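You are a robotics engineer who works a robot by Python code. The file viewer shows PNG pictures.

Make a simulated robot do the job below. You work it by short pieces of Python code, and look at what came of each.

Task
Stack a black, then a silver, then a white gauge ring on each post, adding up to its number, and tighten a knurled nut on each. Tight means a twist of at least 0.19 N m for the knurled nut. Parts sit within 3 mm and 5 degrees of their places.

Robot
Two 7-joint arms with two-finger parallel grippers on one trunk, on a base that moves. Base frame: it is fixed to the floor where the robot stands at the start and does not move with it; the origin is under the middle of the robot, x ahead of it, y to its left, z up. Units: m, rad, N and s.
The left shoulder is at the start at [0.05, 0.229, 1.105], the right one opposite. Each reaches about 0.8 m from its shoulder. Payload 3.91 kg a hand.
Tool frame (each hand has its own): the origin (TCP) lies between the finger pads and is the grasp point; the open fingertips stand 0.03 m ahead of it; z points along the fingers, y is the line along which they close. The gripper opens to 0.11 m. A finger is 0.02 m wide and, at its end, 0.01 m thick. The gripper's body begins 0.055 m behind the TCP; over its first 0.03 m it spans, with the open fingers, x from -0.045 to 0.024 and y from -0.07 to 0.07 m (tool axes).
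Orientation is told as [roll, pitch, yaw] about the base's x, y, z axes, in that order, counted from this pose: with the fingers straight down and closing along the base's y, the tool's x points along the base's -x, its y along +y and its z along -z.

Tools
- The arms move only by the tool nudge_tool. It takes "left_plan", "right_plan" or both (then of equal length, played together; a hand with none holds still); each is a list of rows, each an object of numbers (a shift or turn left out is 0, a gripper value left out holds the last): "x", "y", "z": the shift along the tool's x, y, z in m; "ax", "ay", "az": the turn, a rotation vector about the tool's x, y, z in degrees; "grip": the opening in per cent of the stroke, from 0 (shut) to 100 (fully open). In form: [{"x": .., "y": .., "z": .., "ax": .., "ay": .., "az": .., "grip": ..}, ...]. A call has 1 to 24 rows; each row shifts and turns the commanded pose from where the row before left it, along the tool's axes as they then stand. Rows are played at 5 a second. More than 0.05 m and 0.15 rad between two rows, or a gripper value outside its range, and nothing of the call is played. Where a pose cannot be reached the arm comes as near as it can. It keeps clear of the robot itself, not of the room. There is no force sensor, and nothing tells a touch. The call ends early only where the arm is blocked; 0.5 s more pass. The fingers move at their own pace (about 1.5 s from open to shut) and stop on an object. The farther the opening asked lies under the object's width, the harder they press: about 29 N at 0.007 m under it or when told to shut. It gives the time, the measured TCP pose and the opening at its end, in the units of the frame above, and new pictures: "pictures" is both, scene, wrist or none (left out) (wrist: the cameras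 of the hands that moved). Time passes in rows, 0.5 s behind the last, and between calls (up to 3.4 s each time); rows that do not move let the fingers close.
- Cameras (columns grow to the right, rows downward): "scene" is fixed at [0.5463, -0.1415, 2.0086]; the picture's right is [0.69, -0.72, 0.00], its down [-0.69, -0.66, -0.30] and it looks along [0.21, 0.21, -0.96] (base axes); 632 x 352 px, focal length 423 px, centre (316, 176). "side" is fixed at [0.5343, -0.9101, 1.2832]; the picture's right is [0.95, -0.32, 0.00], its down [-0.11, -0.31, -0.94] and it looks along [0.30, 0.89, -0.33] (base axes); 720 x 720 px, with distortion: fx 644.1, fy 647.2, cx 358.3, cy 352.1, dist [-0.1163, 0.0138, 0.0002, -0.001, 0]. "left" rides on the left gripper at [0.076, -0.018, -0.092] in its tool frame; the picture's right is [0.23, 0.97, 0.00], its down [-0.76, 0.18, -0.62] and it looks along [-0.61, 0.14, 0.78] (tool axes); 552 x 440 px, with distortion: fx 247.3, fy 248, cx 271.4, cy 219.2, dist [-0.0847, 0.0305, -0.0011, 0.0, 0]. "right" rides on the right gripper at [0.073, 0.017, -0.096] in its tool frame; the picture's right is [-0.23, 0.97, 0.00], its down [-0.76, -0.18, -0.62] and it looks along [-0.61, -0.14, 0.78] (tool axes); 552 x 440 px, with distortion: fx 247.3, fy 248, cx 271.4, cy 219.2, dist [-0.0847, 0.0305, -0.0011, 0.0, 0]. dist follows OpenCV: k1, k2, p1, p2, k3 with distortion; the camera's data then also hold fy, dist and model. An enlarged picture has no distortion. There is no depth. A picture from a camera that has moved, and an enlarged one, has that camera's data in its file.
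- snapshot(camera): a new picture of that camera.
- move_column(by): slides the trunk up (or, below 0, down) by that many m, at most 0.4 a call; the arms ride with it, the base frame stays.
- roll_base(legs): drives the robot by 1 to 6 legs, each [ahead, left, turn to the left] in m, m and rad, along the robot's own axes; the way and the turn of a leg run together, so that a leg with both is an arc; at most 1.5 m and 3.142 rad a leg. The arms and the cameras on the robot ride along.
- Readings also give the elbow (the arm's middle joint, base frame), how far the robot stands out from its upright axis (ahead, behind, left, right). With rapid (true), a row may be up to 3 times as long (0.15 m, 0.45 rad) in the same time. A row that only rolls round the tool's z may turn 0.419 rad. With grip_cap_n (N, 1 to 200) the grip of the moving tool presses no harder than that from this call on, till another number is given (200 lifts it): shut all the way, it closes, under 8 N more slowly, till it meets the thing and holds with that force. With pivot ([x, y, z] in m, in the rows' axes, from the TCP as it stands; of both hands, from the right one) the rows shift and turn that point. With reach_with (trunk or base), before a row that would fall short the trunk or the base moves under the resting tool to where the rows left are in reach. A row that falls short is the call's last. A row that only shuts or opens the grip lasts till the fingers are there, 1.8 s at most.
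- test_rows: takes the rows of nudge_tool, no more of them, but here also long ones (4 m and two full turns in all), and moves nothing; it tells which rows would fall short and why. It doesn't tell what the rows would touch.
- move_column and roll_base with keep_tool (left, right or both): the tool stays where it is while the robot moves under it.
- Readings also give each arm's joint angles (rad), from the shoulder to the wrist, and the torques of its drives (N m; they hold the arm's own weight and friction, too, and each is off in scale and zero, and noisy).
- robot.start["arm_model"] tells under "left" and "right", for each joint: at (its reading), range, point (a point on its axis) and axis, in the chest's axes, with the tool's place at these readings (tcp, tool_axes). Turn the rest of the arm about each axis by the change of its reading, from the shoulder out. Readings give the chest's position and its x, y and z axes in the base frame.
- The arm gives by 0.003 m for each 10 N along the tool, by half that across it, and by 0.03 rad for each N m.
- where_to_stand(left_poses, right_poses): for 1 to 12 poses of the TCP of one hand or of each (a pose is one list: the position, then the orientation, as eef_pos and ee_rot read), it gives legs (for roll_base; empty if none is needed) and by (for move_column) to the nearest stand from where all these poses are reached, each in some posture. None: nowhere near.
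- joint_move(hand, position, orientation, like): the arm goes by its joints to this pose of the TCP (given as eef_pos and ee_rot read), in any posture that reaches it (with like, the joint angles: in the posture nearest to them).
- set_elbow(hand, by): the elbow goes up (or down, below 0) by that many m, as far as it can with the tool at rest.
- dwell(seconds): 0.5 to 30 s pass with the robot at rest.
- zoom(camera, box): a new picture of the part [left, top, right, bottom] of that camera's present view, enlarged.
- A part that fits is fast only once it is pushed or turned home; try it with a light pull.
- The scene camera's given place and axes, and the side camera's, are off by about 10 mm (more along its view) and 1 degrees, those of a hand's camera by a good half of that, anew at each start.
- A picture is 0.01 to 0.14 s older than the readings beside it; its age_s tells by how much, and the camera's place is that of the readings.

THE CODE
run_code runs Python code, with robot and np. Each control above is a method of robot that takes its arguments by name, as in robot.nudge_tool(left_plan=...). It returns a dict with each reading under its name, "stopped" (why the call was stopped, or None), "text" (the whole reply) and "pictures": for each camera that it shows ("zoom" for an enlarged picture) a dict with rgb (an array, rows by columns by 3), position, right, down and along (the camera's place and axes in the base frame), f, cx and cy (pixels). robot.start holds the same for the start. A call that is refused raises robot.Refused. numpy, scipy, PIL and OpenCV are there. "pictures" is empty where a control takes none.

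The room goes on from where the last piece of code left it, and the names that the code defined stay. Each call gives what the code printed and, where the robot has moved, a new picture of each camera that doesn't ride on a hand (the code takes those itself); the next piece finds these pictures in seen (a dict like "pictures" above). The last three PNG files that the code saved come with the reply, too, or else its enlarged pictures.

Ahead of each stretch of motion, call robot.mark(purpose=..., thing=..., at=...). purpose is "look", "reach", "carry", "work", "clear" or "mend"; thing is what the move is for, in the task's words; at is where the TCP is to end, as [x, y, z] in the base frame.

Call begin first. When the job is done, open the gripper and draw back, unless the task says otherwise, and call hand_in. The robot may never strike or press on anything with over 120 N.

Request:
begin()

```text
The code runs in /workdir/runs/start0.
time_s: 0.0
left_eef_pos: [0.2565, 0.3291, 1.1033]
left_ee_rot: [0.0, -0.002, 0.0]
left_gripper_width: 0.1101
left_joint angles: [0.372, 2.053, 0.162, 2.262, -0.864, 1.676, -2.466]
left_joint torques: [3.6, 9.57, 6.39, -5.2, -0.03, 0.07, -0.26]
left_elbow: [0.0162, 0.5013, 1.2548]
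right_eef_pos: [0.4148, 0.0416, 1.0834]
right_ee_rot: [-0.001, -0.003, -0.001]
right_gripper_width: 0.1101
right_joint angles: [1.826, 0.098, -1.344, 1.447, -1.342, 1.843, -1.73]
right_joint torques: [13.23, -0.2, 5.97, -0.7, -0.09, -0.14, 0.27]
right_elbow: [0.349, -0.2373, 1.187]
trunk travel left (down, up): [-0.325, 0.178]
robot x, y, heading: [-0.0004, 0.0016, -0.001]
stands out: [0.459, 0.295, 0.577, 0.3]
chest position: [-0.0002, -0.0002, 1.1057]
chest axes: [[1.0, 0.0, 0.0], [0.0, 1.0, 0.0], [0.0, 0.0, 1.0]]
at 0 s; pictures: scene, side
```

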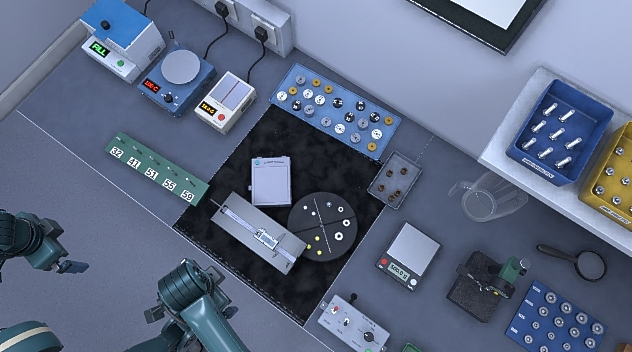

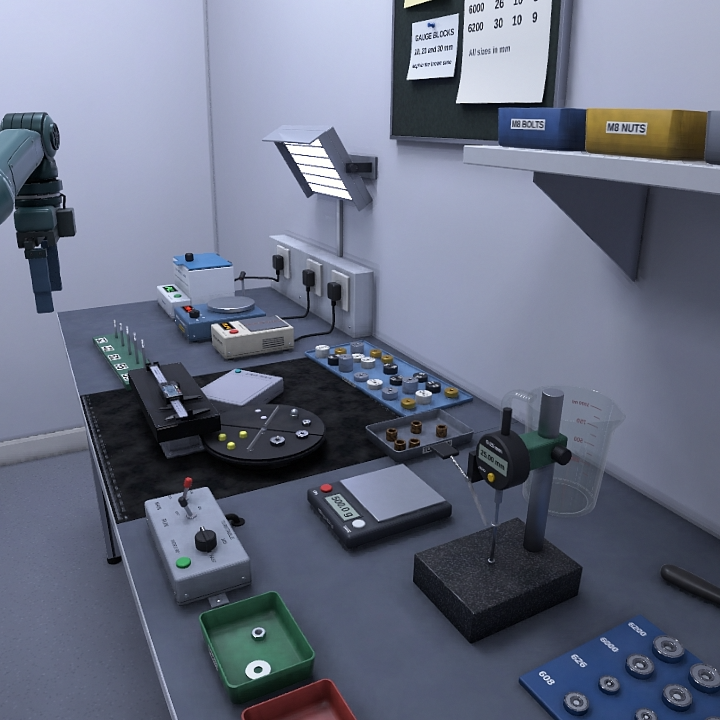

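```python
import numpy as np, cv2, json
from PIL import Image
print(robot.start.keys())
print(json.dumps({k:v for k,v in robot.start.items() if k not in('pictures','text')},default=str)[:5000])
def Z(cam,box,name):
    r=robot.zoom(camera=cam,box=box); p=r['pictures']['zoom']
    Image.fromarray(p['rgb']).save(name+'.png'); 
    print({k:v for k,v in p.items() if k!='rgb'},p['rgb'].shape)
    return p
z1=Z('scene',[265,55,405,165],'a')
z2=Z('scene',[100,120,215,215],'b')
z3=Z('scene',[360,140,430,215],'c')
```

```text
dict_keys(['stopped', 'text', 'time_s', 'left_eef_pos', 'left_ee_rot', 'left_gripper_width', 'left_joint angles', 'left_joint torques', 'left_elbow', 'right_eef_pos', 'right_ee_rot', 'right_gripper_width', 'right_joint angles', 'right_joint torques', 'right_elbow', 'trunk travel left (down, up)', 'robot x, y, heading', 'stands out', 'chest position', 'chest axes', 'pictures', 'arm_model'])
{"stopped": null, "time_s": 0.0, "left_eef_pos": [0.2565, 0.3291, 1.1033], "left_ee_rot": [0.0, -0.002, 0.0], "left_gripper_width": 0.1101, "left_joint angles": [0.372, 2.053, 0.162, 2.262, -0.864, 1.676, -2.466], "left_joint torques": [3.6, 9.57, 6.39, -5.2, -0.03, 0.07, -0.26], "left_elbow": [0.0162, 0.5013, 1.2548], "right_eef_pos": [0.4148, 0.0416, 1.0834], "right_ee_rot": [-0.001, -0.003, -0.001], "right_gripper_width": 0.1101, "right_joint angles": [1.826, 0.098, -1.344, 1.447, -1.342, 1.843, -1.73], "right_joint torques": [13.23, -0.2, 5.97, -0.7, -0.09, -0.14, 0.27], "right_elbow": [0.349, -0.2373, 1.187], "trunk travel left (down, up)": [-0.325, 0.178], "robot x, y, heading": [-0.0004, 0.0016, -0.001], "stands out": [0.459, 0.295, 0.577, 0.3], "chest position": [-0.0002, -0.0002, 1.1057], "chest axes": [[1.0, 0.0, 0.0], [0.0, 1.0, 0.0], [0.0, 0.0, 1.0]], "arm_model":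 {"left": {"at": [0.37193, 2.05303, 0.16197, 2.26125, -0.86341, 1.67482, -2.46598], "range": [[-1.15192, 2.96706], [-0.40143, 2.56563], [-2.56563, 2.56563], [0.03491, 2.51327], [-2.86234, 2.86234], [-2.00713, 2.00713], [-3.00197, 3.00197]], "point": [[0.05, 0.1646, 0.0], [0.05, 0.229, 0.0], [0.0343, 0.3114, 0.0402], [0.0151, 0.5021, 0.1438], [0.0981, 0.4551, 0.1667], [0.2564, 0.3283, 0.1879], [0.2564, 0.3283, 0.1329]], "axis": [[0.0, -1.0, 0.0], [0.9316, 0.0, 0.3634], [0.1685, -0.886, -0.4321], [0.468, 0.4577, -0.756], [-0.7761, 0.622, -0.1039], [0.6253, 0.7803, -0.0001], [0.0, 0.0001, 1.0]], "slides": [false, false, false, false, false, false, false], "tcp": [0.2564, 0.3283, -0.0021], "tool_axes": [[-1.0, -0.0001, 0.0], [-0.0001, 1.0, -0.0001], [0.0, -0.0001, -1.0]]}, "right": {"at": [1.82614, 0.09704, -1.34478, 1.44705, -1.34181, 1.84307, -1.7298], "range": [[-1.15192, 2.96706], [-0.40143, 2.56563], [-2.56563, 2.56563], [0.03491, 2.51327], [-2.86234, 2.86234], [-2.00713, 2.00713], [-3.00197, 3.00197]], "point": [[0.05, -0.1646, 0.0], [0.05, -0.229, 0.0], [0.1396, -0.238, 0.0234], [0.3492, -0.2396, 0.0827], [0.383, -0.1527, 0.1131], [0.4143, 0.0412, 0.1681], [0.4143, 0.0413, 0.1131]], "axis": [[0.0, -1.0, 0.0], [0.2526, 0.0, -0.9676], [0.963, -0.0969, 0.2514], [-0.2672, -0.2231, 0.9375], [0.1534, 0.9506, 0.2699], [-0.9872, 0.1596, -0.0012], [0.0013, 0.0008, -1.0]], "slides": [false, false, false, false, false, false, false], "tcp": [0.4145, 0.0414, -0.0219], "tool_axes": [[-1.0, 0.0013, -0.0013], [0.0013, 1.0, 0.0009], [0.0013, 0.0008, -1.0]]}}}
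{'position': array([ 0.5463, -0.1415,  2.0086]), 'right': array([ 0.6942, -0.7198,  0.    ]), 'down': array([-0.6875, -0.6631, -0.2959]), 'along': array([ 0.213 ,  0.2054, -0.9552]), 'f': 1353.6, 'cx': 255.2, 'cy': 387.2, 'age_s': 0.033} (352, 632, 3)
{'position': array([ 0.5463, -0.1415,  2.0086]), 'right': array([ 0.6942, -0.7198,  0.    ]), 'down': array([-0.6875, -0.6631, -0.2959]), 'along': array([ 0.213 ,  0.2054, -0.9552]), 'f': 1567.3, 'cx': 903.3, 'cy': 207.5, 'age_s': 0.033} (352, 632, 3)
{'position': array([ 0.5463, -0.1415,  2.0086]), 'right': array([ 0.6942, -0.7198,  0.    ]), 'down': array([-0.6875, -0.6631, -0.2959]), 'along': array([ 0.213 ,  0.2054, -0.9552]), 'f': 1985.2, 'cx': -54.8, 'cy': 169.0, 'age_s': 0.033} (352, 632, 3)
at 0 s; pictures: a.png, b.png, c.png
```

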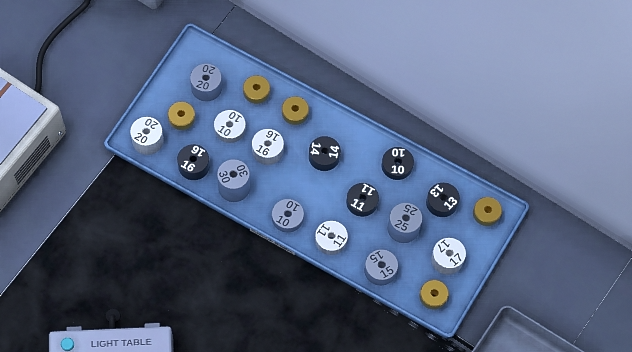

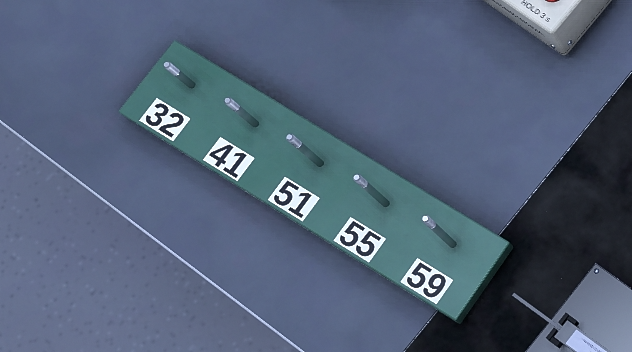

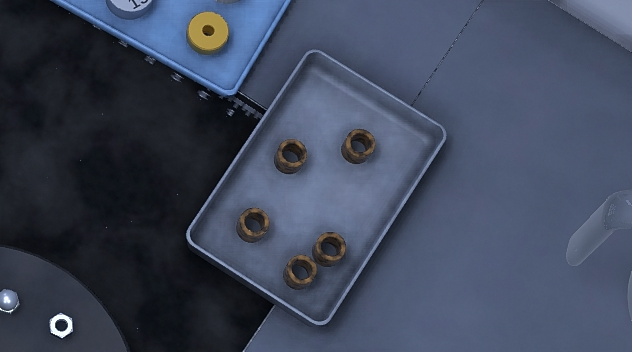

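```python
z4=Z('scene',[268,60,348,125],'a')
z5=Z('scene',[325,95,405,160],'b')
z6=Z('side',[300,330,480,425],'c')
```

```text
{'position': array([ 0.5463, -0.1415,  2.0086]), 'right': array([ 0.6942, -0.7198,  0.    ]), 'down': array([-0.6875, -0.6631, -0.2959]), 'along': array([ 0.213 ,  0.2054, -0.9552]), 'f': 2290.7, 'cx': 359.3, 'cy': 628.2, 'age_s': 0.033} (352, 632, 3)
{'position': array([ 0.5463, -0.1415,  2.0086]), 'right': array([ 0.6942, -0.7198,  0.    ]), 'down': array([-0.6875, -0.6631, -0.2959]), 'along': array([ 0.213 ,  0.2054, -0.9552]), 'f': 2290.7, 'cx': 50.6, 'cy': 438.6, 'age_s': 0.033} (352, 632, 3)
{'position': array([ 0.5343, -0.9101,  1.2832]), 'right': array([ 0.9475, -0.3199,  0.    ]), 'down': array([-0.1061, -0.3141, -0.9434]), 'along': array([ 0.3018,  0.8939, -0.3316]), 'f': 2563.0, 'cx': 232.5, 'cy': 258.6, 'age_s': 0.037} (720, 720, 3)
at 0 s; pictures: a.png, b.png, c.png
```

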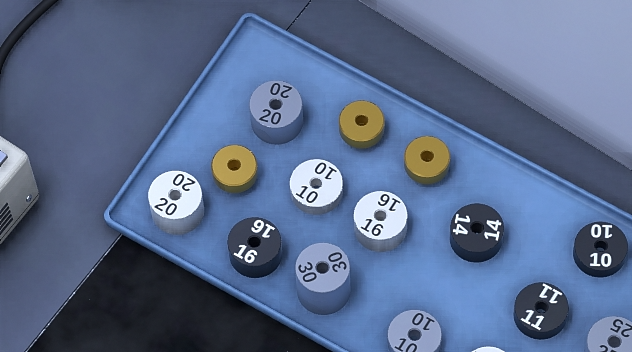

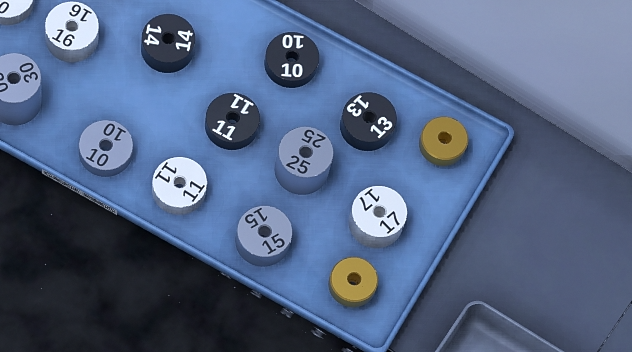

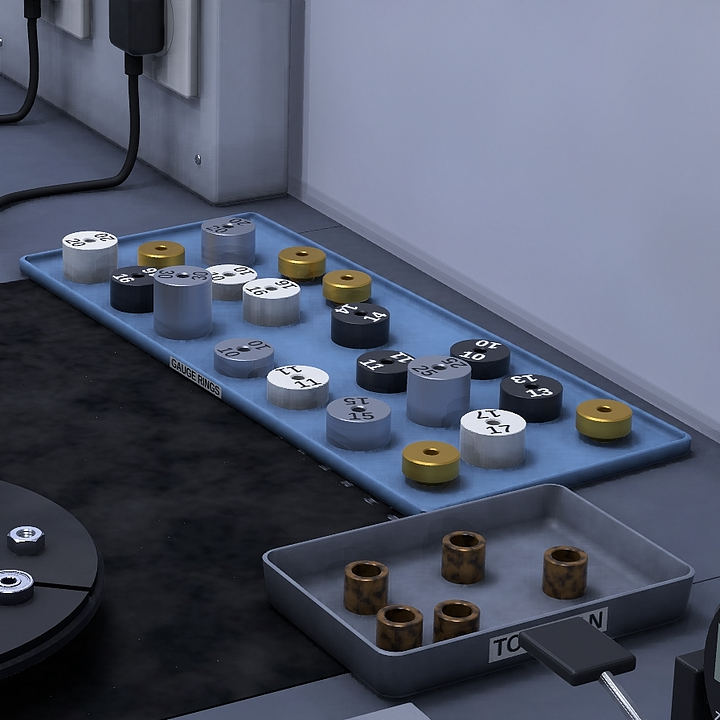

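```python
z7=Z('side',[70,295,190,415],'a')
z8=Z('side',[300,310,420,430],'b')
z9=Z('side',[360,330,480,450],'c')
```

```text
{'position': array([ 0.5343, -0.9101,  1.2832]), 'right': array([ 0.9475, -0.3199,  0.    ]), 'down': array([-0.1061, -0.3141, -0.9434]), 'along': array([ 0.3018,  0.8939, -0.3316]), 'f': 3688.9, 'cx': 1690.9, 'cy': 343.2, 'age_s': 0.037} (720, 720, 3)
{'position': array([ 0.5343, -0.9101,  1.2832]), 'right': array([ 0.9475, -0.3199,  0.    ]), 'down': array([-0.1061, -0.3141, -0.9434]), 'along': array([ 0.3018,  0.8939, -0.3316]), 'f': 3854.0, 'cx': 349.7, 'cy': 252.7, 'age_s': 0.037} (720, 720, 3)
{'position': array([ 0.5343, -0.9101,  1.2832]), 'right': array([ 0.9475, -0.3199,  0.    ]), 'down': array([-0.1061, -0.3141, -0.9434]), 'along': array([ 0.3018,  0.8939, -0.3316]), 'f': 3834.0, 'cx': -10.2, 'cy': 133.5, 'age_s': 0.037} (720, 720, 3)
at 0 s; pictures: a.png, b.png, c.png
```

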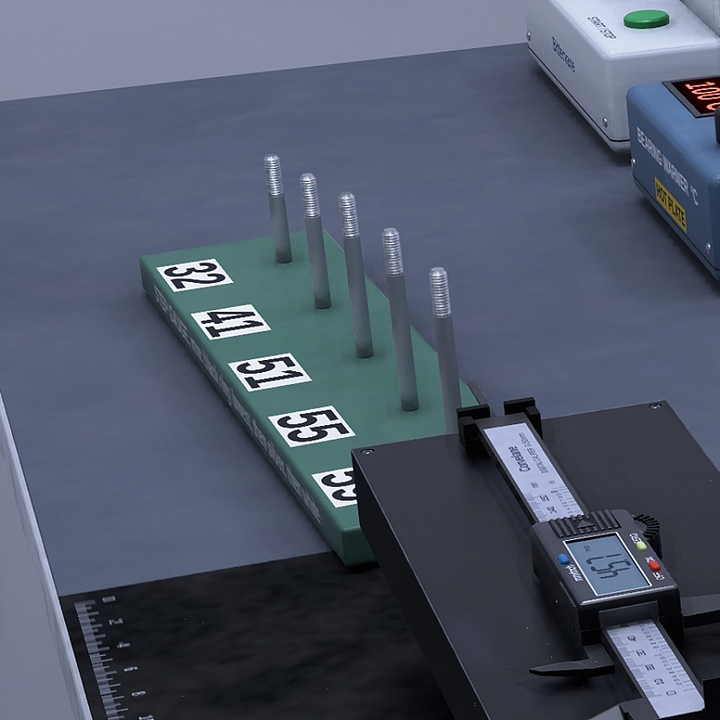

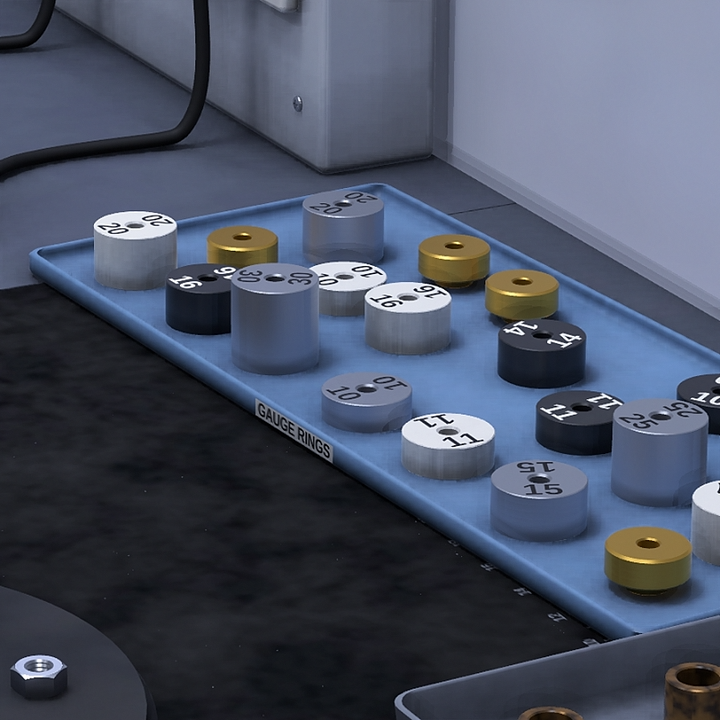

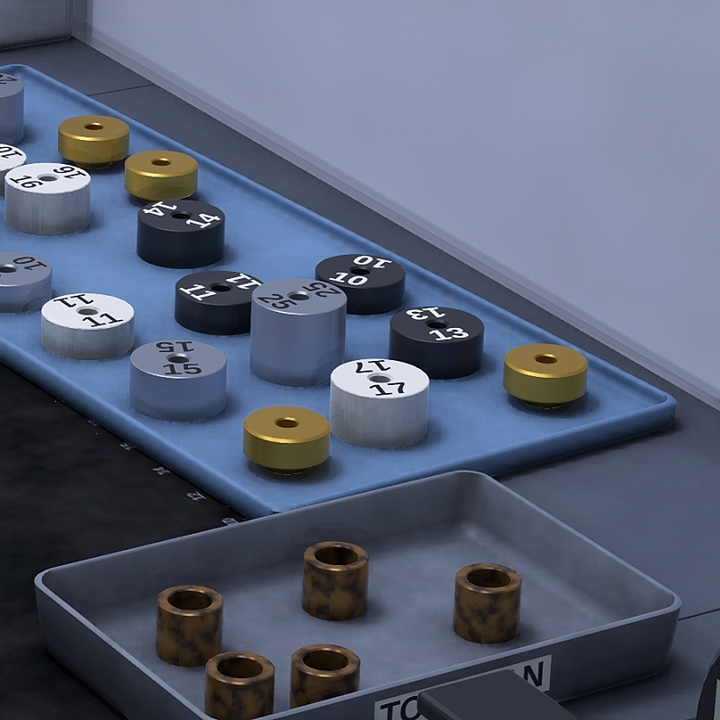

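```python
def ray(p,u,v):
    d=p['along']+p['right']*(u-p['cx'])/p['f']+p['down']*(v-p['cy'])/p['f']
    return np.array(p['position']),d/np.linalg.norm(d)
def tri(rs):
    A=np.zeros((3,3));b=np.zeros(3)
    for o,d in rs:
        M=np.eye(3)-np.outer(d,d);A+=M;b+=M@o
    x=np.linalg.solve(A,b)
    return x,[np.linalg.norm(np.cross(x-o,d)) for o,d in rs]
sc=dict(S20=(206,77),N1=(256,87),N2=(295,108),N3=(181,114),W20=(146,131),W10=(229,124),W16=(267,143),B16=(193,159),S30=(234,173),B14=(325,151),S10=(288,213),W11=(332,235),B11=(363,198),B10=(398,160),S25=(406,215),B13=(443,197),N4=(488,210),W17=(450,253),S15=(381,264),N5=(434,293))
sd=dict(W20=(90,239),N3=(161,249),S20=(228,224),B16=(136,274),S30=(183,275),W10=(228,274),W16=(271,287),N1=(302,256),N2=(347,280),B14=(360,311),S10=(244,348),W11=(298,377),B11=(386,360),B10=(479,348),S25=(438,366),B13=(531,384),S15=(359,408),W17=(493,422),N5=(431,452),N4=(604,409))
P0={}
np.set_printoptions(precision=4,suppress=True,linewidth=150)
for k in sc:
    x,e=tri([ray(z1,*sc[k]),ray(z6,*sd[k])]);P0[k]=x;print(k,x,np.round(e,4), round(x[2]-(int(k[1:])/1000 if k[0]!='N' else 0),4))
tips_sc=[(167,66),(228,101),(290,138),(357,178),(426,219)]
tips_sd=[(272,156),(308,175),(346,194),(390,230),(438,269)]
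base_sc=[(191,84),(254,122),(319,162),(385,202),(453,243)]
base_sd=[(284,260),(323,305),(365,354),(409,407)]
for i in range(5):
    x,e=tri([ray(z2,*tips_sc[i]),ray(z7,*tips_sd[i])]);print('tip',i,x,e);P0['T%d'%i]=x
for i in range(4):
    x,e=tri([ray(z2,*base_sc[i]),ray(z7,*base_sd[i])]);print('base',i,x,e)
z10=Z('side',[90,330,150,390],'a')
z11=Z('side',[95,305,155,365],'b')
z12=Z('side',[420,375,480,435],'c')
```

```text
S20 [0.9832 0.3684 0.8334] [0.0196 0.0196] 0.8134
N1 [1.0129 0.3296 0.8243] [0.0196 0.0196] 0.8243
N2 [1.0227 0.2865 0.824 ] [0.0197 0.0197] 0.824
N3 [0.9411 0.3607 0.8254] [0.019 0.019] 0.8254
W20 [0.9027 0.3689 0.8324] [0.0186 0.0186] 0.8124
W10 [0.967  0.3212 0.8215] [0.0193 0.0193] 0.8115
W16 [0.9759 0.2783 0.8278] [0.0189 0.0189] 0.8118
B16 [0.9138 0.3169 0.8286] [0.019 0.019] 0.8126
S30 [0.9263 0.2739 0.8414] [0.0189 0.0189] 0.8114
B14 [1.0086 0.2328 0.8269] [0.0192 0.0192] 0.8129
S10 [0.9391 0.2148 0.8213] [0.0187 0.0187] 0.8113
W11 [0.9513 0.1692 0.8218] [0.0188 0.0188] 0.8108
B11 [0.9992 0.1741 0.8231] [0.019 0.019] 0.8121
B10 [1.0516 0.1776 0.8222] [0.0199 0.0199] 0.8122
S25 [1.0087 0.1301 0.8357] [0.0197 0.0197] 0.8107
B13 [1.0523 0.12   0.8247] [0.0191 0.0191] 0.8117
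N4 [1.0716 0.0805 0.825 ] [0.0193 0.0193] 0.825
W17 [1.0126 0.0762 0.8277] [0.0189 0.0189] 0.8107
S15 [0.9611 0.1152 0.8255] [0.0181 0.0181] 0.8105
N5 [0.9744 0.0605 0.8241] [0.0181 0.0181] 0.8241
tip 0 [0.4671 0.5989 0.8685] [np.float64(0.01647297300933622), np.float64(0.016472973009336235)]
tip 1 [0.4823 0.5363 0.8771] [np.float64(0.016321266615003178), np.float64(0.016321266615003147)]
tip 2 [0.4969 0.4732 0.8865] [np.float64(0.015823653718626124), np.float64(0.0158236537186261)]
tip 3 [0.512  0.4102 0.8901] [np.float64(0.015448986566573881), np.float64(0.015448986566573996)]
tip 4 [0.5272 0.3469 0.8938] [np.float64(0.015125806910791927), np.float64(0.015125806910791918)]
base 0 [0.4674 0.6007 0.8248] [np.float64(0.017515700841175853), np.float64(0.01751570084117586)]
base 1 [0.4824 0.5387 0.8241] [np.float64(0.017157136813402682), np.float64(0.01715713681340265)]
base 2 [0.4973 0.475  0.8238] [np.float64(0.016669176470832683), np.float64(0.016669176470832638)]
base 3 [0.5121 0.4118 0.8233] [np.float64(0.01657478059189074), np.float64(0.016574780591890777)]
{'position': array([ 0.5343, -0.9101,  1.2832]), 'right': array([ 0.9475, -0.3199,  0.    ]), 'down': array([-0.1061, -0.3141, -0.9434]), 'along': array([ 0.3018,  0.8939, -0.3316]), 'f': 7356.7, 'cx': 3126.0, 'cy': 268.6, 'age_s': 0.037} (720, 720, 3)
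{'position': array([ 0.5343, -0.9101,  1.2832]), 'right': array([ 0.9475, -0.3199,  0.    ]), 'down': array([-0.1061, -0.3141, -0.9434]), 'along': array([ 0.3018,  0.8939, -0.3316]), 'f': 7367.2, 'cx': 3070.9, 'cy': 559.2, 'age_s': 0.037} (720, 720, 3)
{'position': array([ 0.5343, -0.9101,  1.2832]), 'right': array([ 0.9475, -0.3199,  0.    ]), 'down': array([-0.1061, -0.3141, -0.9434]), 'along': array([ 0.3018,  0.8939, -0.3316]), 'f': 7639.6, 'cx': -732.9, 'cy': -267.9, 'age_s': 0.037} (720, 720, 3)
at 0 s; pictures: a.png, b.png, c.png
```

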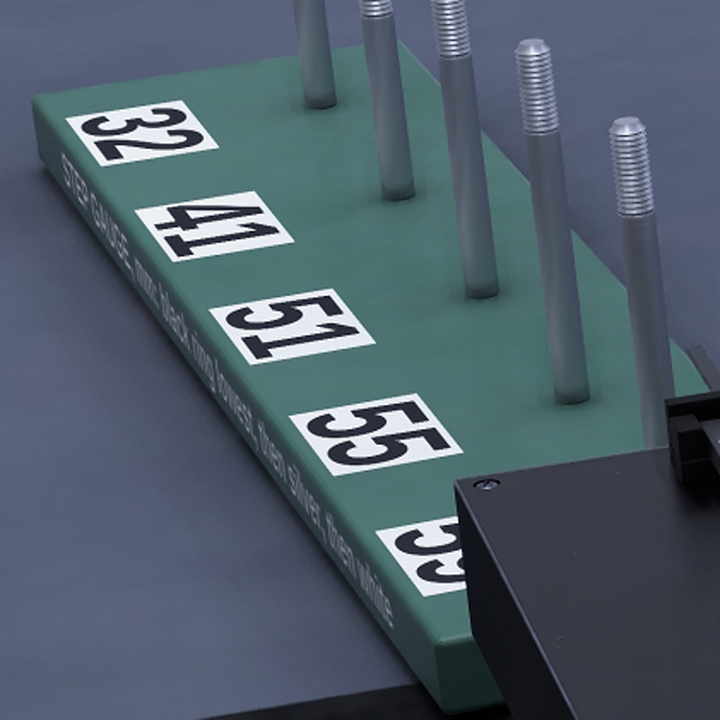

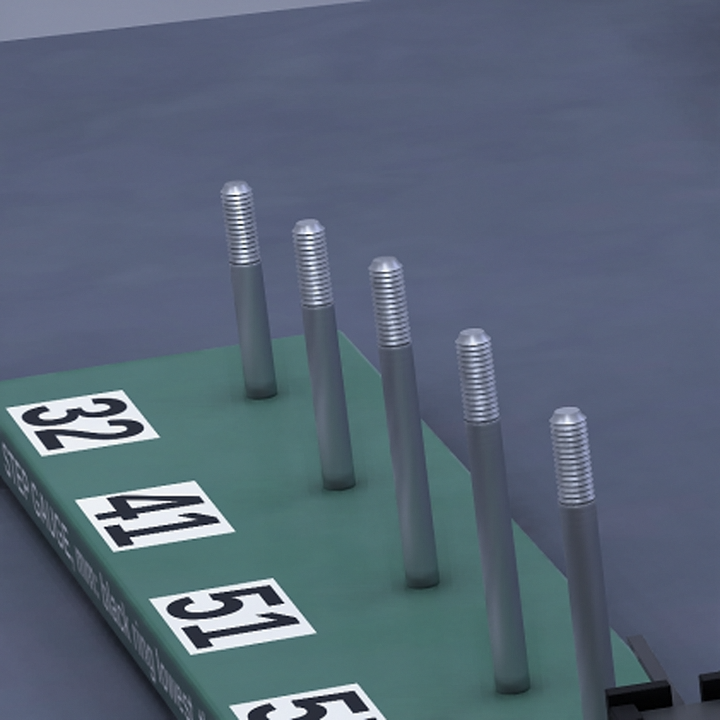

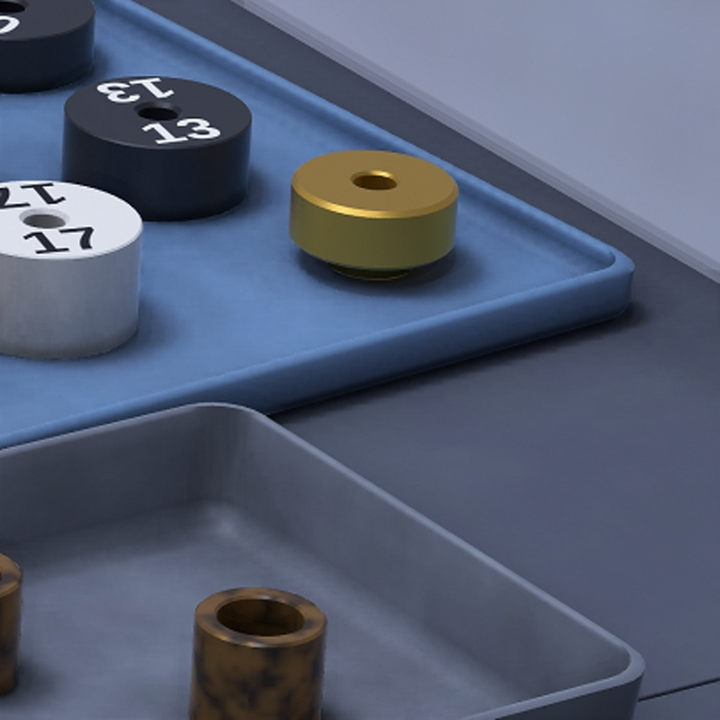

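```python
S0=robot.start['pictures']['scene'];D0=robot.start['pictures']['side']
print({k:v for k,v in D0.items() if k!='rgb'})
def onz(p,u,v,z):
    o,d=ray(p,u,v);return o+d*(z-o[2])/d[2]
for uv in [(18,111),(170,226),(304,325),(339,351),(80,25),(295,50),(430,132)]:
    print(uv,onz(S0,*uv,0.808))
for k in sc: print(k,onz(z1,*sc[k],P0[k][2]))
for i in range(5): print(onz(z2,*base_sc[i],0.824))
for hand in ['left','right']:
  for k in ['N4','B10','N1','W20']:
    print(hand,k,robot.where_to_stand(**{hand+'_poses':[list(P0[k])+[0,0,0]]}).get('text'))
print(robot.where_to_stand(left_poses=[list(P0[k])+[0,0,0] for k in ['N4','B10','N1','W20','T0','T4']]))
Image.fromarray(S0['rgb']).resize((1896,1056),Image.LANCZOS).save('a.png')
z=Z('side',[0,330,360,690],'b')
z=Z('side',[0,100,220,320],'c')
```

```text
{'position': array([ 0.5343, -0.9101,  1.2832]), 'right': array([ 0.9475, -0.3199,  0.    ]), 'down': array([-0.1061, -0.3141, -0.9434]), 'along': array([ 0.3018,  0.8939, -0.3316]), 'f': 644.1, 'cx': 358.3, 'cy': 352.1, 'fy': 647.2, 'dist': array([-0.1163,  0.0138,  0.0002, -0.001 ,  0.    ]), 'model': 'radial', 'age_s': 0.037}
(18, 111) [0.3214 0.9333 0.808 ]
(170, 226) [0.4155 0.3138 0.808 ]
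(304, 325) [ 0.4909 -0.1503  0.808 ]
(339, 351) [ 0.5088 -0.2619  0.808 ]
(80, 25) [0.6468 1.0508 0.808 ]
(295, 50) [1.0771 0.4659 0.808 ]
(430, 132) [ 1.1588 -0.0371  0.808 ]
S20 [1.0036 0.3664 0.8334]
N1 [1.0334 0.3272 0.8243]
N2 [1.0434 0.2838 0.824 ]
N3 [0.9608 0.3589 0.8254]
W20 [0.9219 0.3673 0.8324]
W10 [0.987  0.3191 0.8215]
W16 [0.9955 0.2759 0.8278]
B16 [0.9334 0.315  0.8286]
S30 [0.9458 0.2717 0.8414]
B14 [1.0286 0.2299 0.8269]
S10 [0.9584 0.2123 0.8213]
W11 [0.9707 0.1663 0.8218]
B11 [1.019  0.1708 0.8231]
B10 [1.0725 0.174  0.8222]
S25 [1.0292 0.1264 0.8357]
B13 [1.0723 0.116  0.8247]
N4 [1.0918 0.076  0.825 ]
W17 [1.0323 0.0722 0.8277]
S15 [0.9798 0.112  0.8255]
N5 [0.9931 0.0568 0.8241]
[0.4849 0.6019 0.824 ]
[0.4995 0.5394 0.824 ]
[0.514  0.4754 0.824 ]
[0.5287 0.4119 0.824 ]
[0.5438 0.3476 0.824 ]
left N4 legs: None
by: None
left B10 legs: None
by: None
left N1 legs: [[0.225, 0.225, 0.0], [0.0, 0.0, -1.047]]
by: -0.2
left W20 legs: [[0.225, 0.15, 0.0], [0.0, 0.0, -1.047]]
by: -0.2
right N4 legs: None
by: None
right B10 legs: None
by: None
right N1 legs: [[0.225, 0.15, 0.0], [0.0, 0.0, 1.571]]
by: -0.1
right W20 legs: [[0.225, 0.15, 0.0], [0.0, 0.0, 1.571]]
by: 0.0
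{'stopped': None, 'text': 'legs: None\nby: None', 'legs': None, 'by': None, 'pictures': {}}
{'position': array([ 0.5343, -0.9101,  1.2832]), 'right': array([ 0.9475, -0.3199,  0.    ]), 'down': array([-0.1061, -0.3141, -0.9434]), 'along': array([ 0.3018,  0.8939, -0.3316]), 'f': 1198.2, 'cx': 716.2, 'cy': 44.7, 'age_s': 0.037} (720, 720, 3)
{'position': array([ 0.5343, -0.9101,  1.2832]), 'right': array([ 0.9475, -0.3199,  0.    ]), 'down': array([-0.1061, -0.3141, -0.9434]), 'along': array([ 0.3018,  0.8939, -0.3316]), 'f': 1932.8, 'cx': 1137.0, 'cy': 806.8, 'age_s': 0.037} (720, 720, 3)
at 0 s; pictures: scene, side, a.png, b.png, c.png
```

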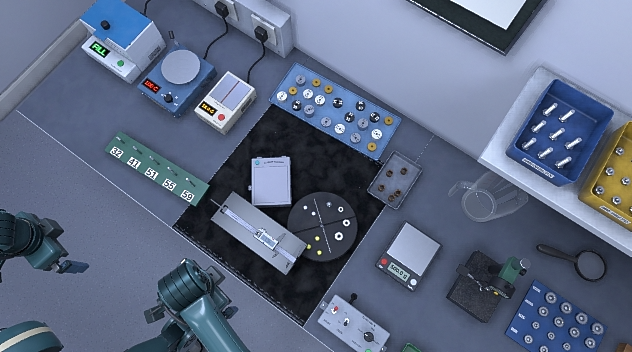

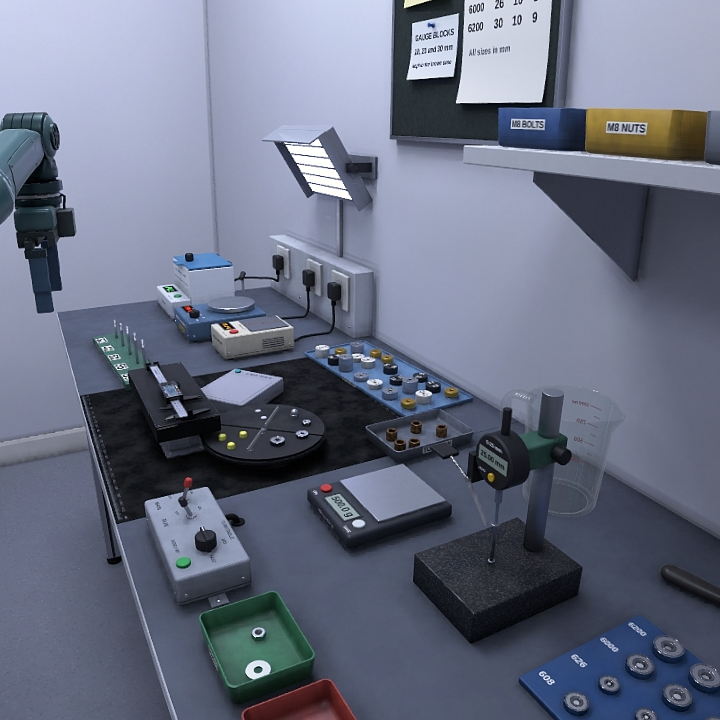

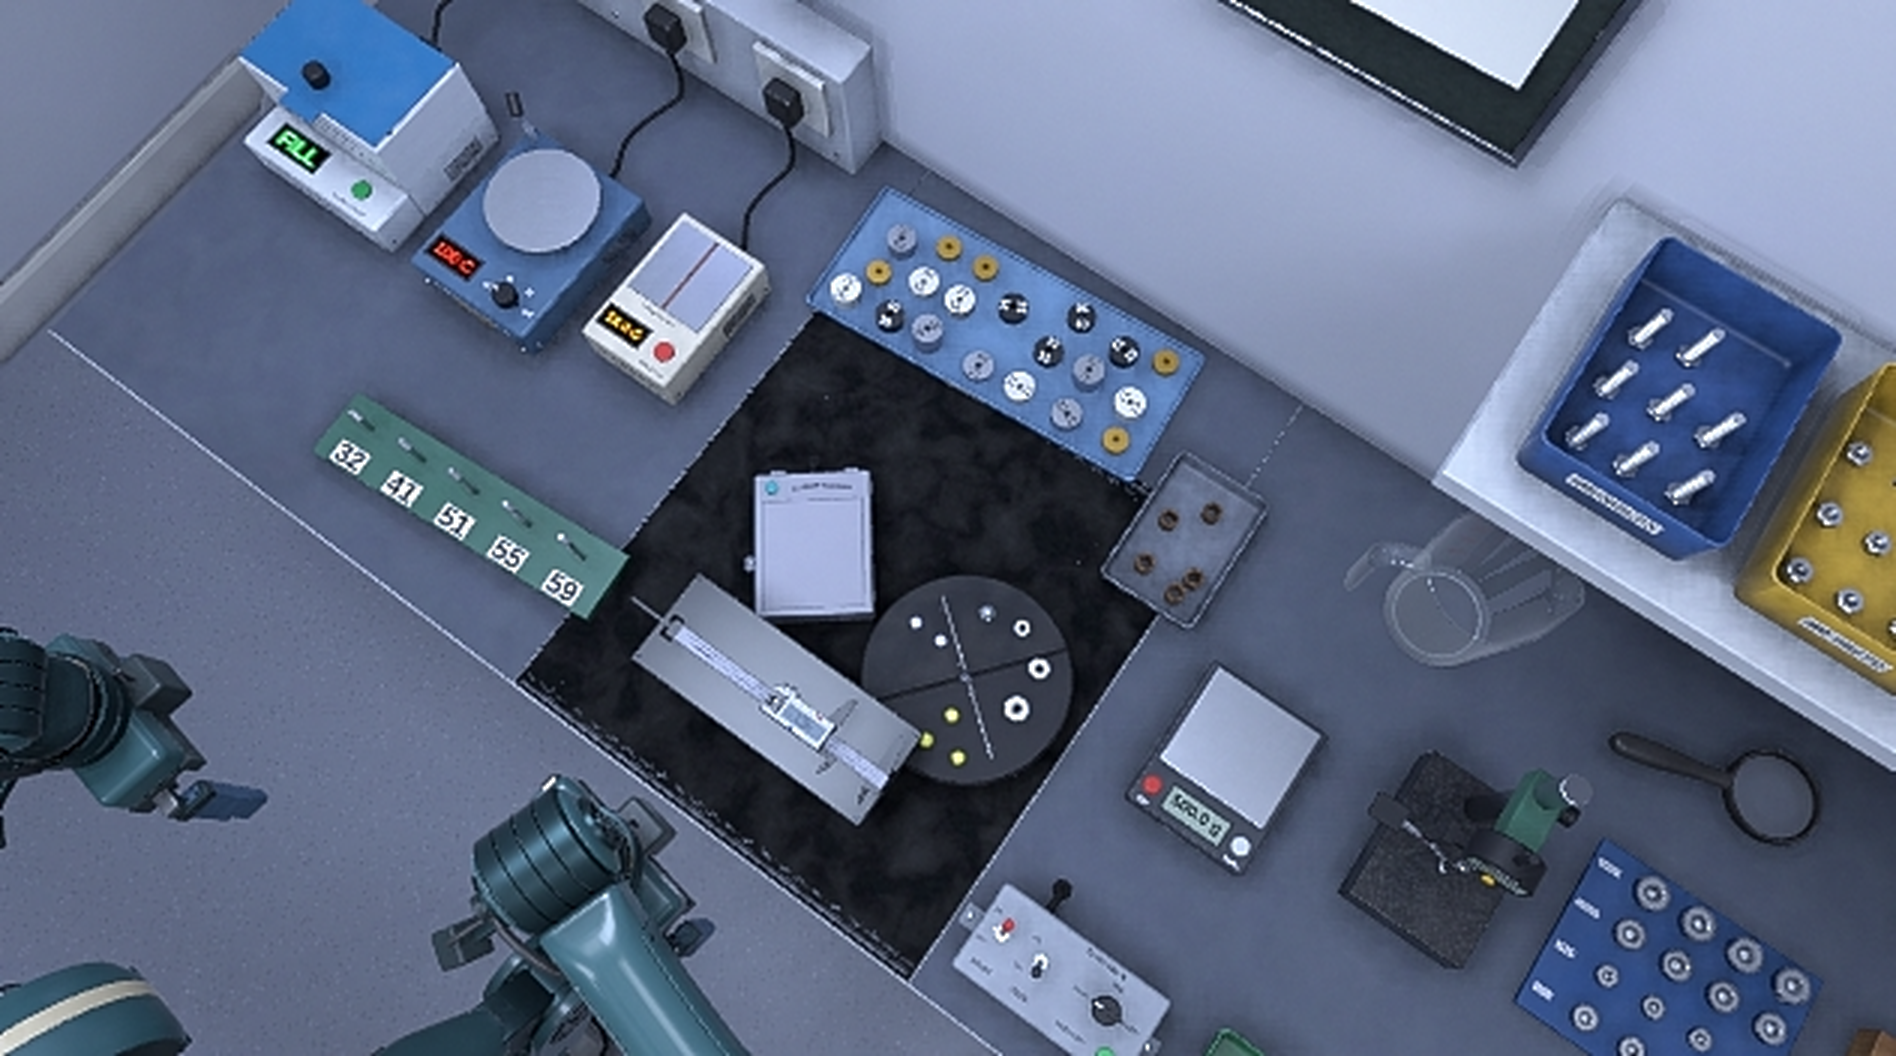

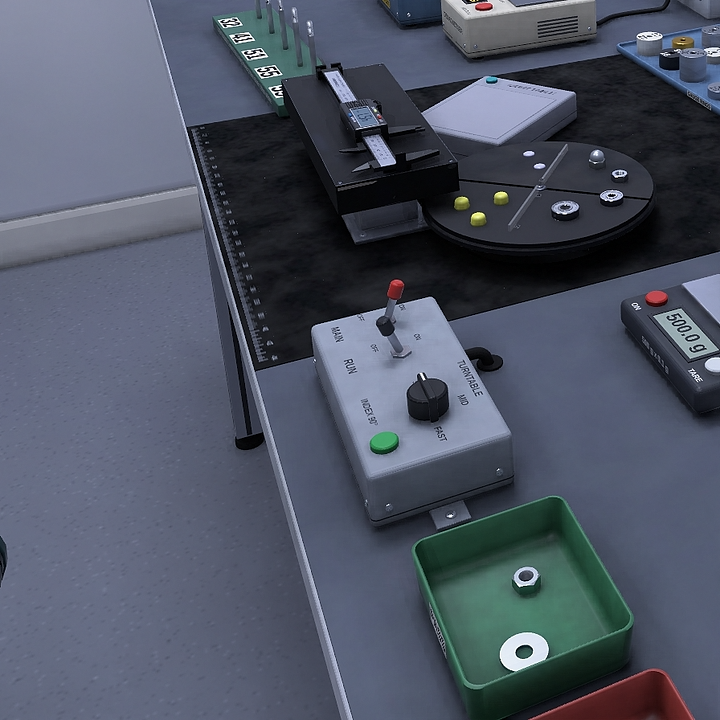

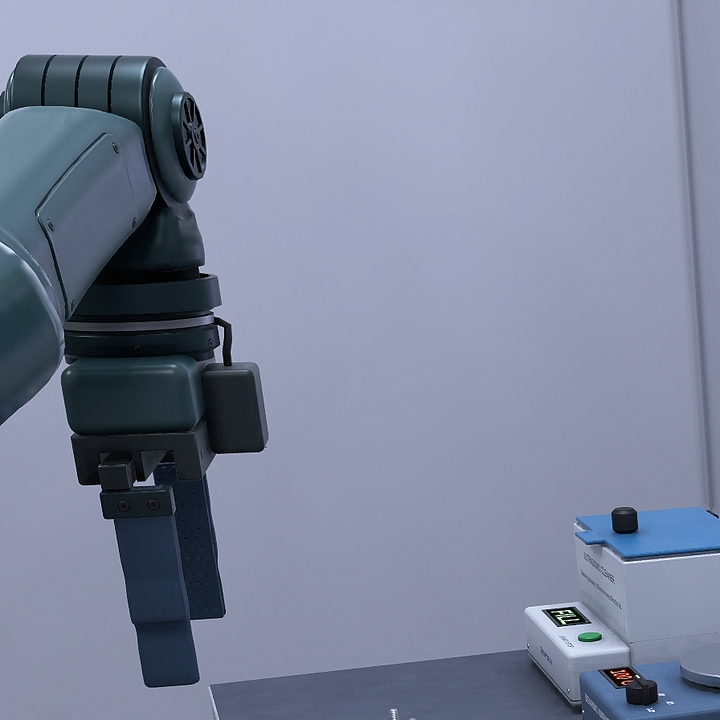

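```python
L0=robot.snapshot(camera='left')['pictures']['left'];R0=robot.snapshot(camera='right')['pictures']['right']
print({k:v for k,v in L0.items() if k!='rgb'});print({k:v for k,v in R0.items() if k!='rgb'})
Image.fromarray(L0['rgb']).resize((1104,880),Image.LANCZOS).save('a.png')
Image.fromarray(R0['rgb']).resize((1104,880),Image.LANCZOS).save('b.png')
for k in P0:
    print(k,repr(robot.where_to_stand(right_poses=[list(P0[k])+[0,0,0]])['text']),repr(robot.where_to_stand(left_poses=[list(P0[k])+[0,0,0]])['text']))
```

```text
{'position': array([0.1803, 0.3103, 1.1959]), 'right': array([-0.2269,  0.9739, -0.0009]), 'down': array([0.7618, 0.178 , 0.6229]), 'along': array([ 0.6068,  0.1407, -0.7823]), 'f': 247.3, 'cx': 271.4, 'cy': 219.2, 'fy': 248.0, 'dist': array([-0.0847,  0.0305, -0.0011,  0.    ,  0.    ]), 'model': 'radial', 'age_s': 0.021}
{'position': array([0.3417, 0.0578, 1.1772]), 'right': array([0.2282, 0.9736, 0.0002]), 'down': array([ 0.76  , -0.1783,  0.6249]), 'along': array([ 0.6085, -0.1424, -0.7807]), 'f': 247.3, 'cx': 271.4, 'cy': 219.2, 'fy': 248.0, 'dist': array([-0.0847,  0.0305, -0.0011,  0.    ,  0.    ]), 'model': 'radial', 'age_s': 0.034}
S20 'legs: [[0.225, 0.15, 0.0], [0.0, 0.0, 1.571]]\nby: -0.1' 'legs: [[0.225, 0.225, 0.0], [0.0, 0.0, -1.047]]\nby: -0.2'
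N1 'legs: [[0.225, 0.15, 0.0], [0.0, 0.0, 1.571]]\nby: -0.1' 'legs: [[0.225, 0.225, 0.0], [0.0, 0.0, -1.047]]\nby: -0.2'
N2 'legs: [[0.225, 0.15, 0.0], [0.0, 0.0, 1.571]]\nby: -0.1' 'legs: [[0.225, 0.3, 0.0], [0.0, 0.0, -1.571]]\nby: -0.2'
N3 'legs: [[0.225, 0.15, 0.0], [0.0, 0.0, 1.571]]\nby: -0.1' 'legs: [[0.225, 0.225, 0.0], [0.0, 0.0, -1.047]]\nby: -0.2'
W20 'legs: [[0.225, 0.15, 0.0], [0.0, 0.0, 1.571]]\nby: 0.0' 'legs: [[0.225, 0.15, 0.0], [0.0, 0.0, -1.047]]\nby: -0.2'
W10 'legs: [[0.225, 0.15, 0.0], [0.0, 0.0, 1.571]]\nby: -0.1' 'legs: [[0.225, 0.225, 0.0], [0.0, 0.0, -1.047]]\nby: -0.2'
W16 'legs: [[0.225, 0.15, 0.0], [0.0, 0.0, 1.571]]\nby: -0.1' 'legs: [[0.225, 0.075, 0.0], [0.0, 0.0, -1.047]]\nby: -0.1'
B16 'legs: [[0.225, 0.15, 0.0], [0.0, 0.0, 1.571]]\nby: 0.0' 'legs: [[0.225, 0.075, 0.0], [0.0, 0.0, -1.047]]\nby: -0.1'
S30 'legs: [[0.225, 0.15, 0.0], [0.0, 0.0, 1.571]]\nby: 0.0' 'legs: [[0.225, 0.075, 0.0], [0.0, 0.0, -1.047]]\nby: 0.0'
B14 'legs: [[0.225, 0.15, 0.0], [0.0, 0.0, 1.571]]\nby: -0.1' 'legs: [[0.225, 0.075, 0.0], [0.0, 0.0, -1.047]]\nby: -0.1'
S10 'legs: [[0.225, 0.15, 0.0], [0.0, 0.0, 1.571]]\nby: -0.1' 'legs: [[0.225, 0.075, 0.0], [0.0, 0.0, -1.047]]\nby: -0.1'
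W11 'legs: [[0.225, 0.075, 0.0], [0.0, 0.0, 1.571]]\nby: -0.1' 'legs: [[0.225, 0.075, 0.0], [0.0, 0.0, -1.047]]\nby: -0.1'
B11 'legs: [[0.225, 0.075, 0.0], [0.0, 0.0, 1.571]]\nby: -0.1' 'legs: [[0.225, 0.075, 0.0], [0.0, 0.0, -1.047]]\nby: -0.1'
B10 'legs: None\nby: None' 'legs: None\nby: None'
S25 'legs: [[0.225, 0.075, 0.0], [0.0, 0.0, 1.047]]\nby: 0.0' 'legs: [[0.225, 0.075, 0.0], [0.0, 0.0, -1.047]]\nby: -0.1'
B13 'legs: [[0.3, -0.15, 0.0], [0.0, 0.0, 1.571]]\nby: -0.2' 'legs: None\nby: None'
N4 'legs: None\nby: None' 'legs: None\nby: None'
W17 'legs: [[0.3, -0.15, 0.0], [0.0, 0.0, 1.571]]\nby: -0.2' 'legs: [[0.225, 0.0, 0.0], [0.0, 0.0, -1.047]]\nby: -0.1'
S15 'legs: [[0.225, 0.075, 0.0], [0.0, 0.0, 1.047]]\nby: -0.1' 'legs: [[0.225, 0.0, 0.0], [0.0, 0.0, -1.047]]\nby: -0.1'
N5 'legs: [[0.3, -0.15, 0.0], [0.0, 0.0, 1.571]]\nby: -0.2' 'legs: [[0.225, 0.0, 0.0], [0.0, 0.0, -1.047]]\nby: -0.1'
T0 'legs: [[0.15, 0.45, 0.0]]\nby: 0.0' 'legs: [[0.075, 0.075, 0.0]]\nby: 0.0'
T1 'legs: [[0.15, 0.375, 0.0]]\nby: 0.0' 'legs: [[0.075, 0.0, 0.0]]\nby: 0.0'
T2 'legs: [[0.225, 0.3, 0.0]]\nby: 0.0' 'legs: [[0.075, 0.0, 0.0]]\nby: 0.0'
T3 'legs: [[0.225, 0.225, 0.0]]\nby: 0.0' 'legs: [[0.0, 0.075, 0.0]]\nby: 0.0'
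T4 'legs: [[0.15, 0.225, 0.0]]\nby: 0.0' 'legs: []\nby: 0.0'
at 0 s; pictures: scene, side, a.png, b.png
```

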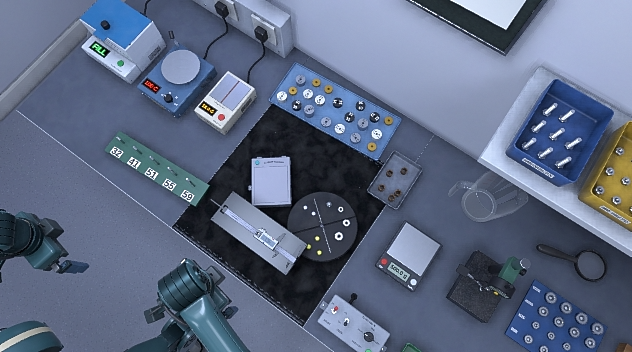

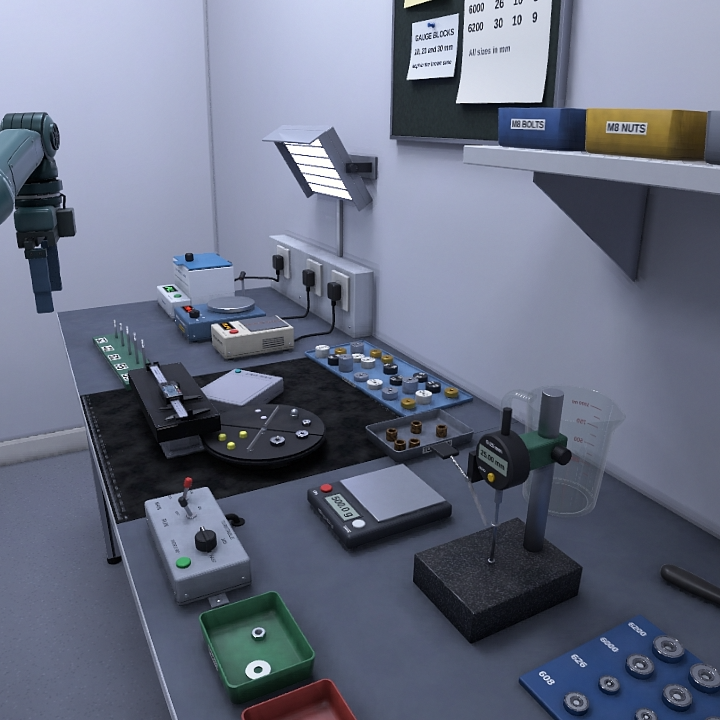

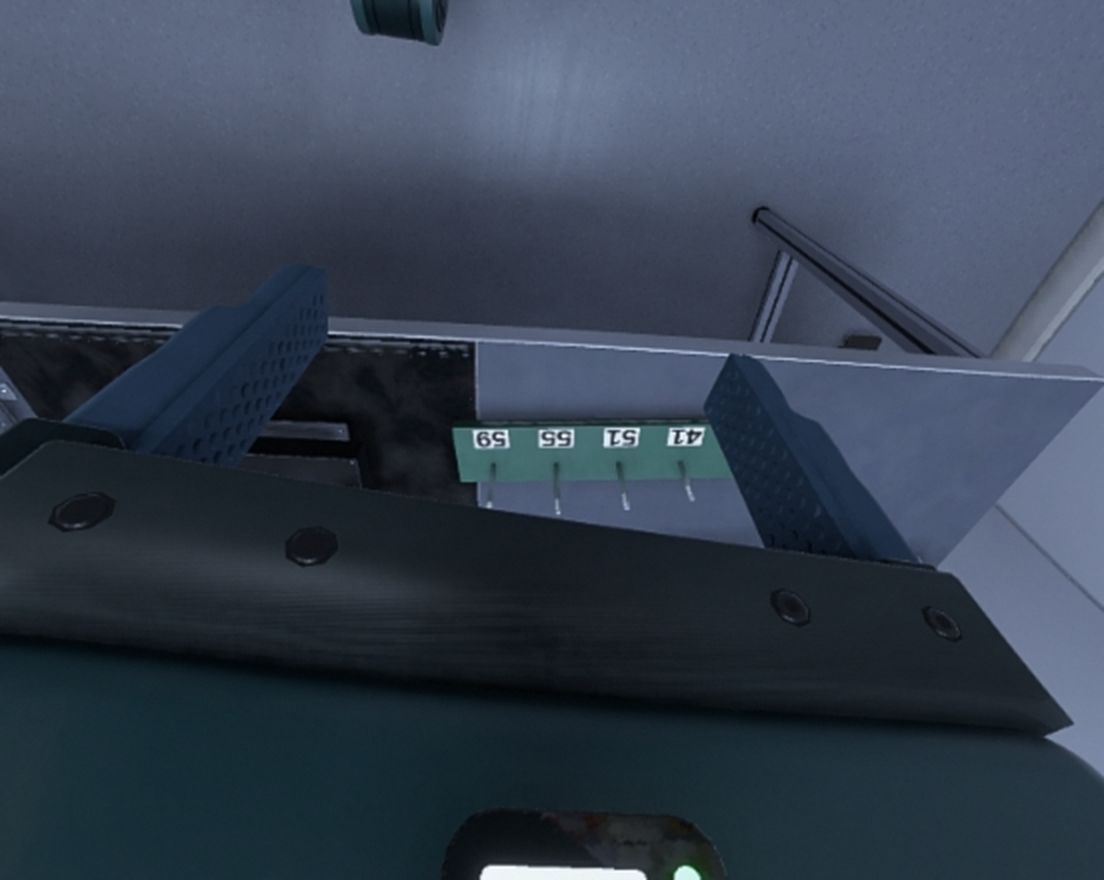

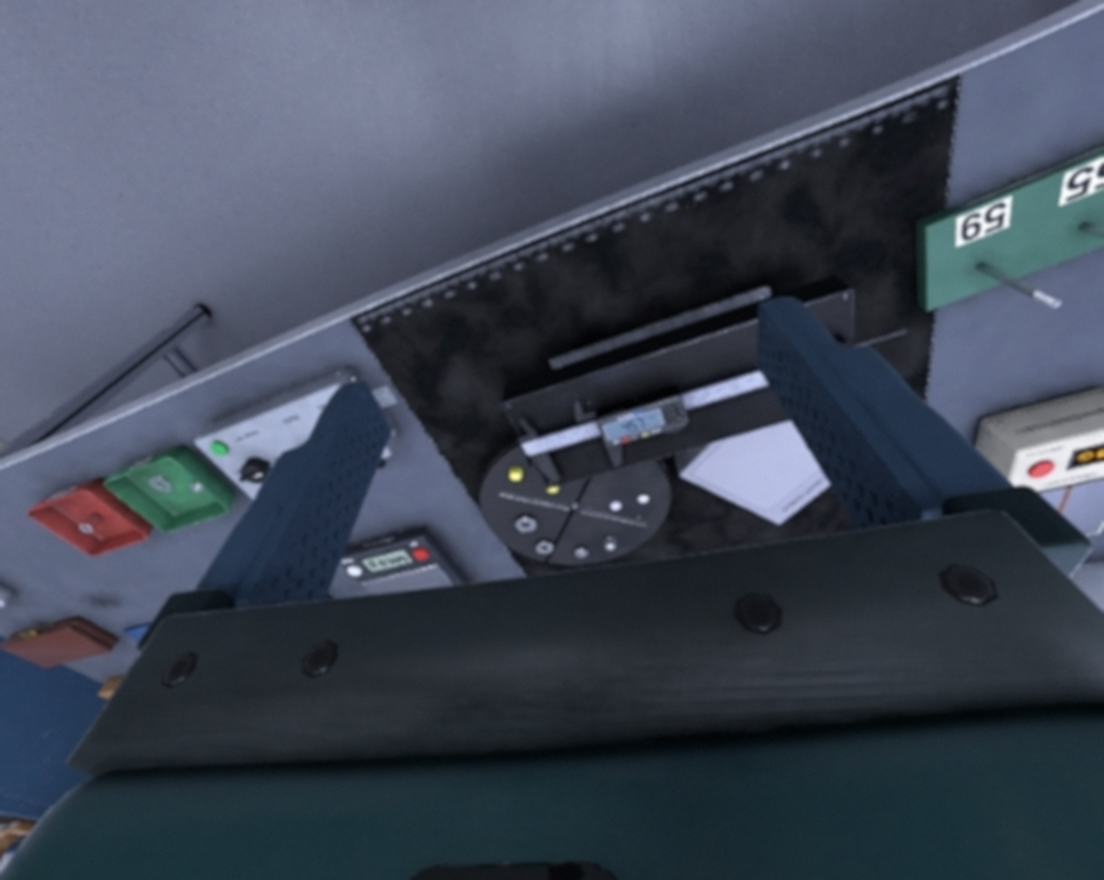

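```python
zr=Z('right',[452,70,552,170],'a')
zl=Z('left',[220,180,370,290],'b')
zr2=Z('right',[360,130,460,220],'c')
```

```text
{'position': array([0.3417, 0.0578, 1.1772]), 'right': array([0.2282, 0.9736, 0.0002]), 'down': array([ 0.76  , -0.1783,  0.6249]), 'along': array([ 0.6085, -0.1424, -0.7807]), 'f': 1029.2, 'cx': -693.8, 'cy': 655.0, 'age_s': 0.034} (443, 552, 3)
{'position': array([0.1803, 0.3103, 1.1959]), 'right': array([-0.2269,  0.9739, -0.0009]), 'down': array([0.7618, 0.178 , 0.6229]), 'along': array([ 0.6068,  0.1407, -0.7823]), 'f': 895.0, 'cx': 187.9, 'cy': 162.5, 'age_s': 0.021} (443, 552, 3)
{'position': array([0.3417, 0.0578, 1.1772]), 'right': array([0.2282, 0.9736, 0.0002]), 'down': array([ 0.76  , -0.1783,  0.6249]), 'along': array([ 0.6085, -0.1424, -0.7807]), 'f': 1163.4, 'cx': -400.1, 'cy': 437.9, 'age_s': 0.034} (443, 552, 3)
at 0 s; pictures: a.png, b.png, c.png
```

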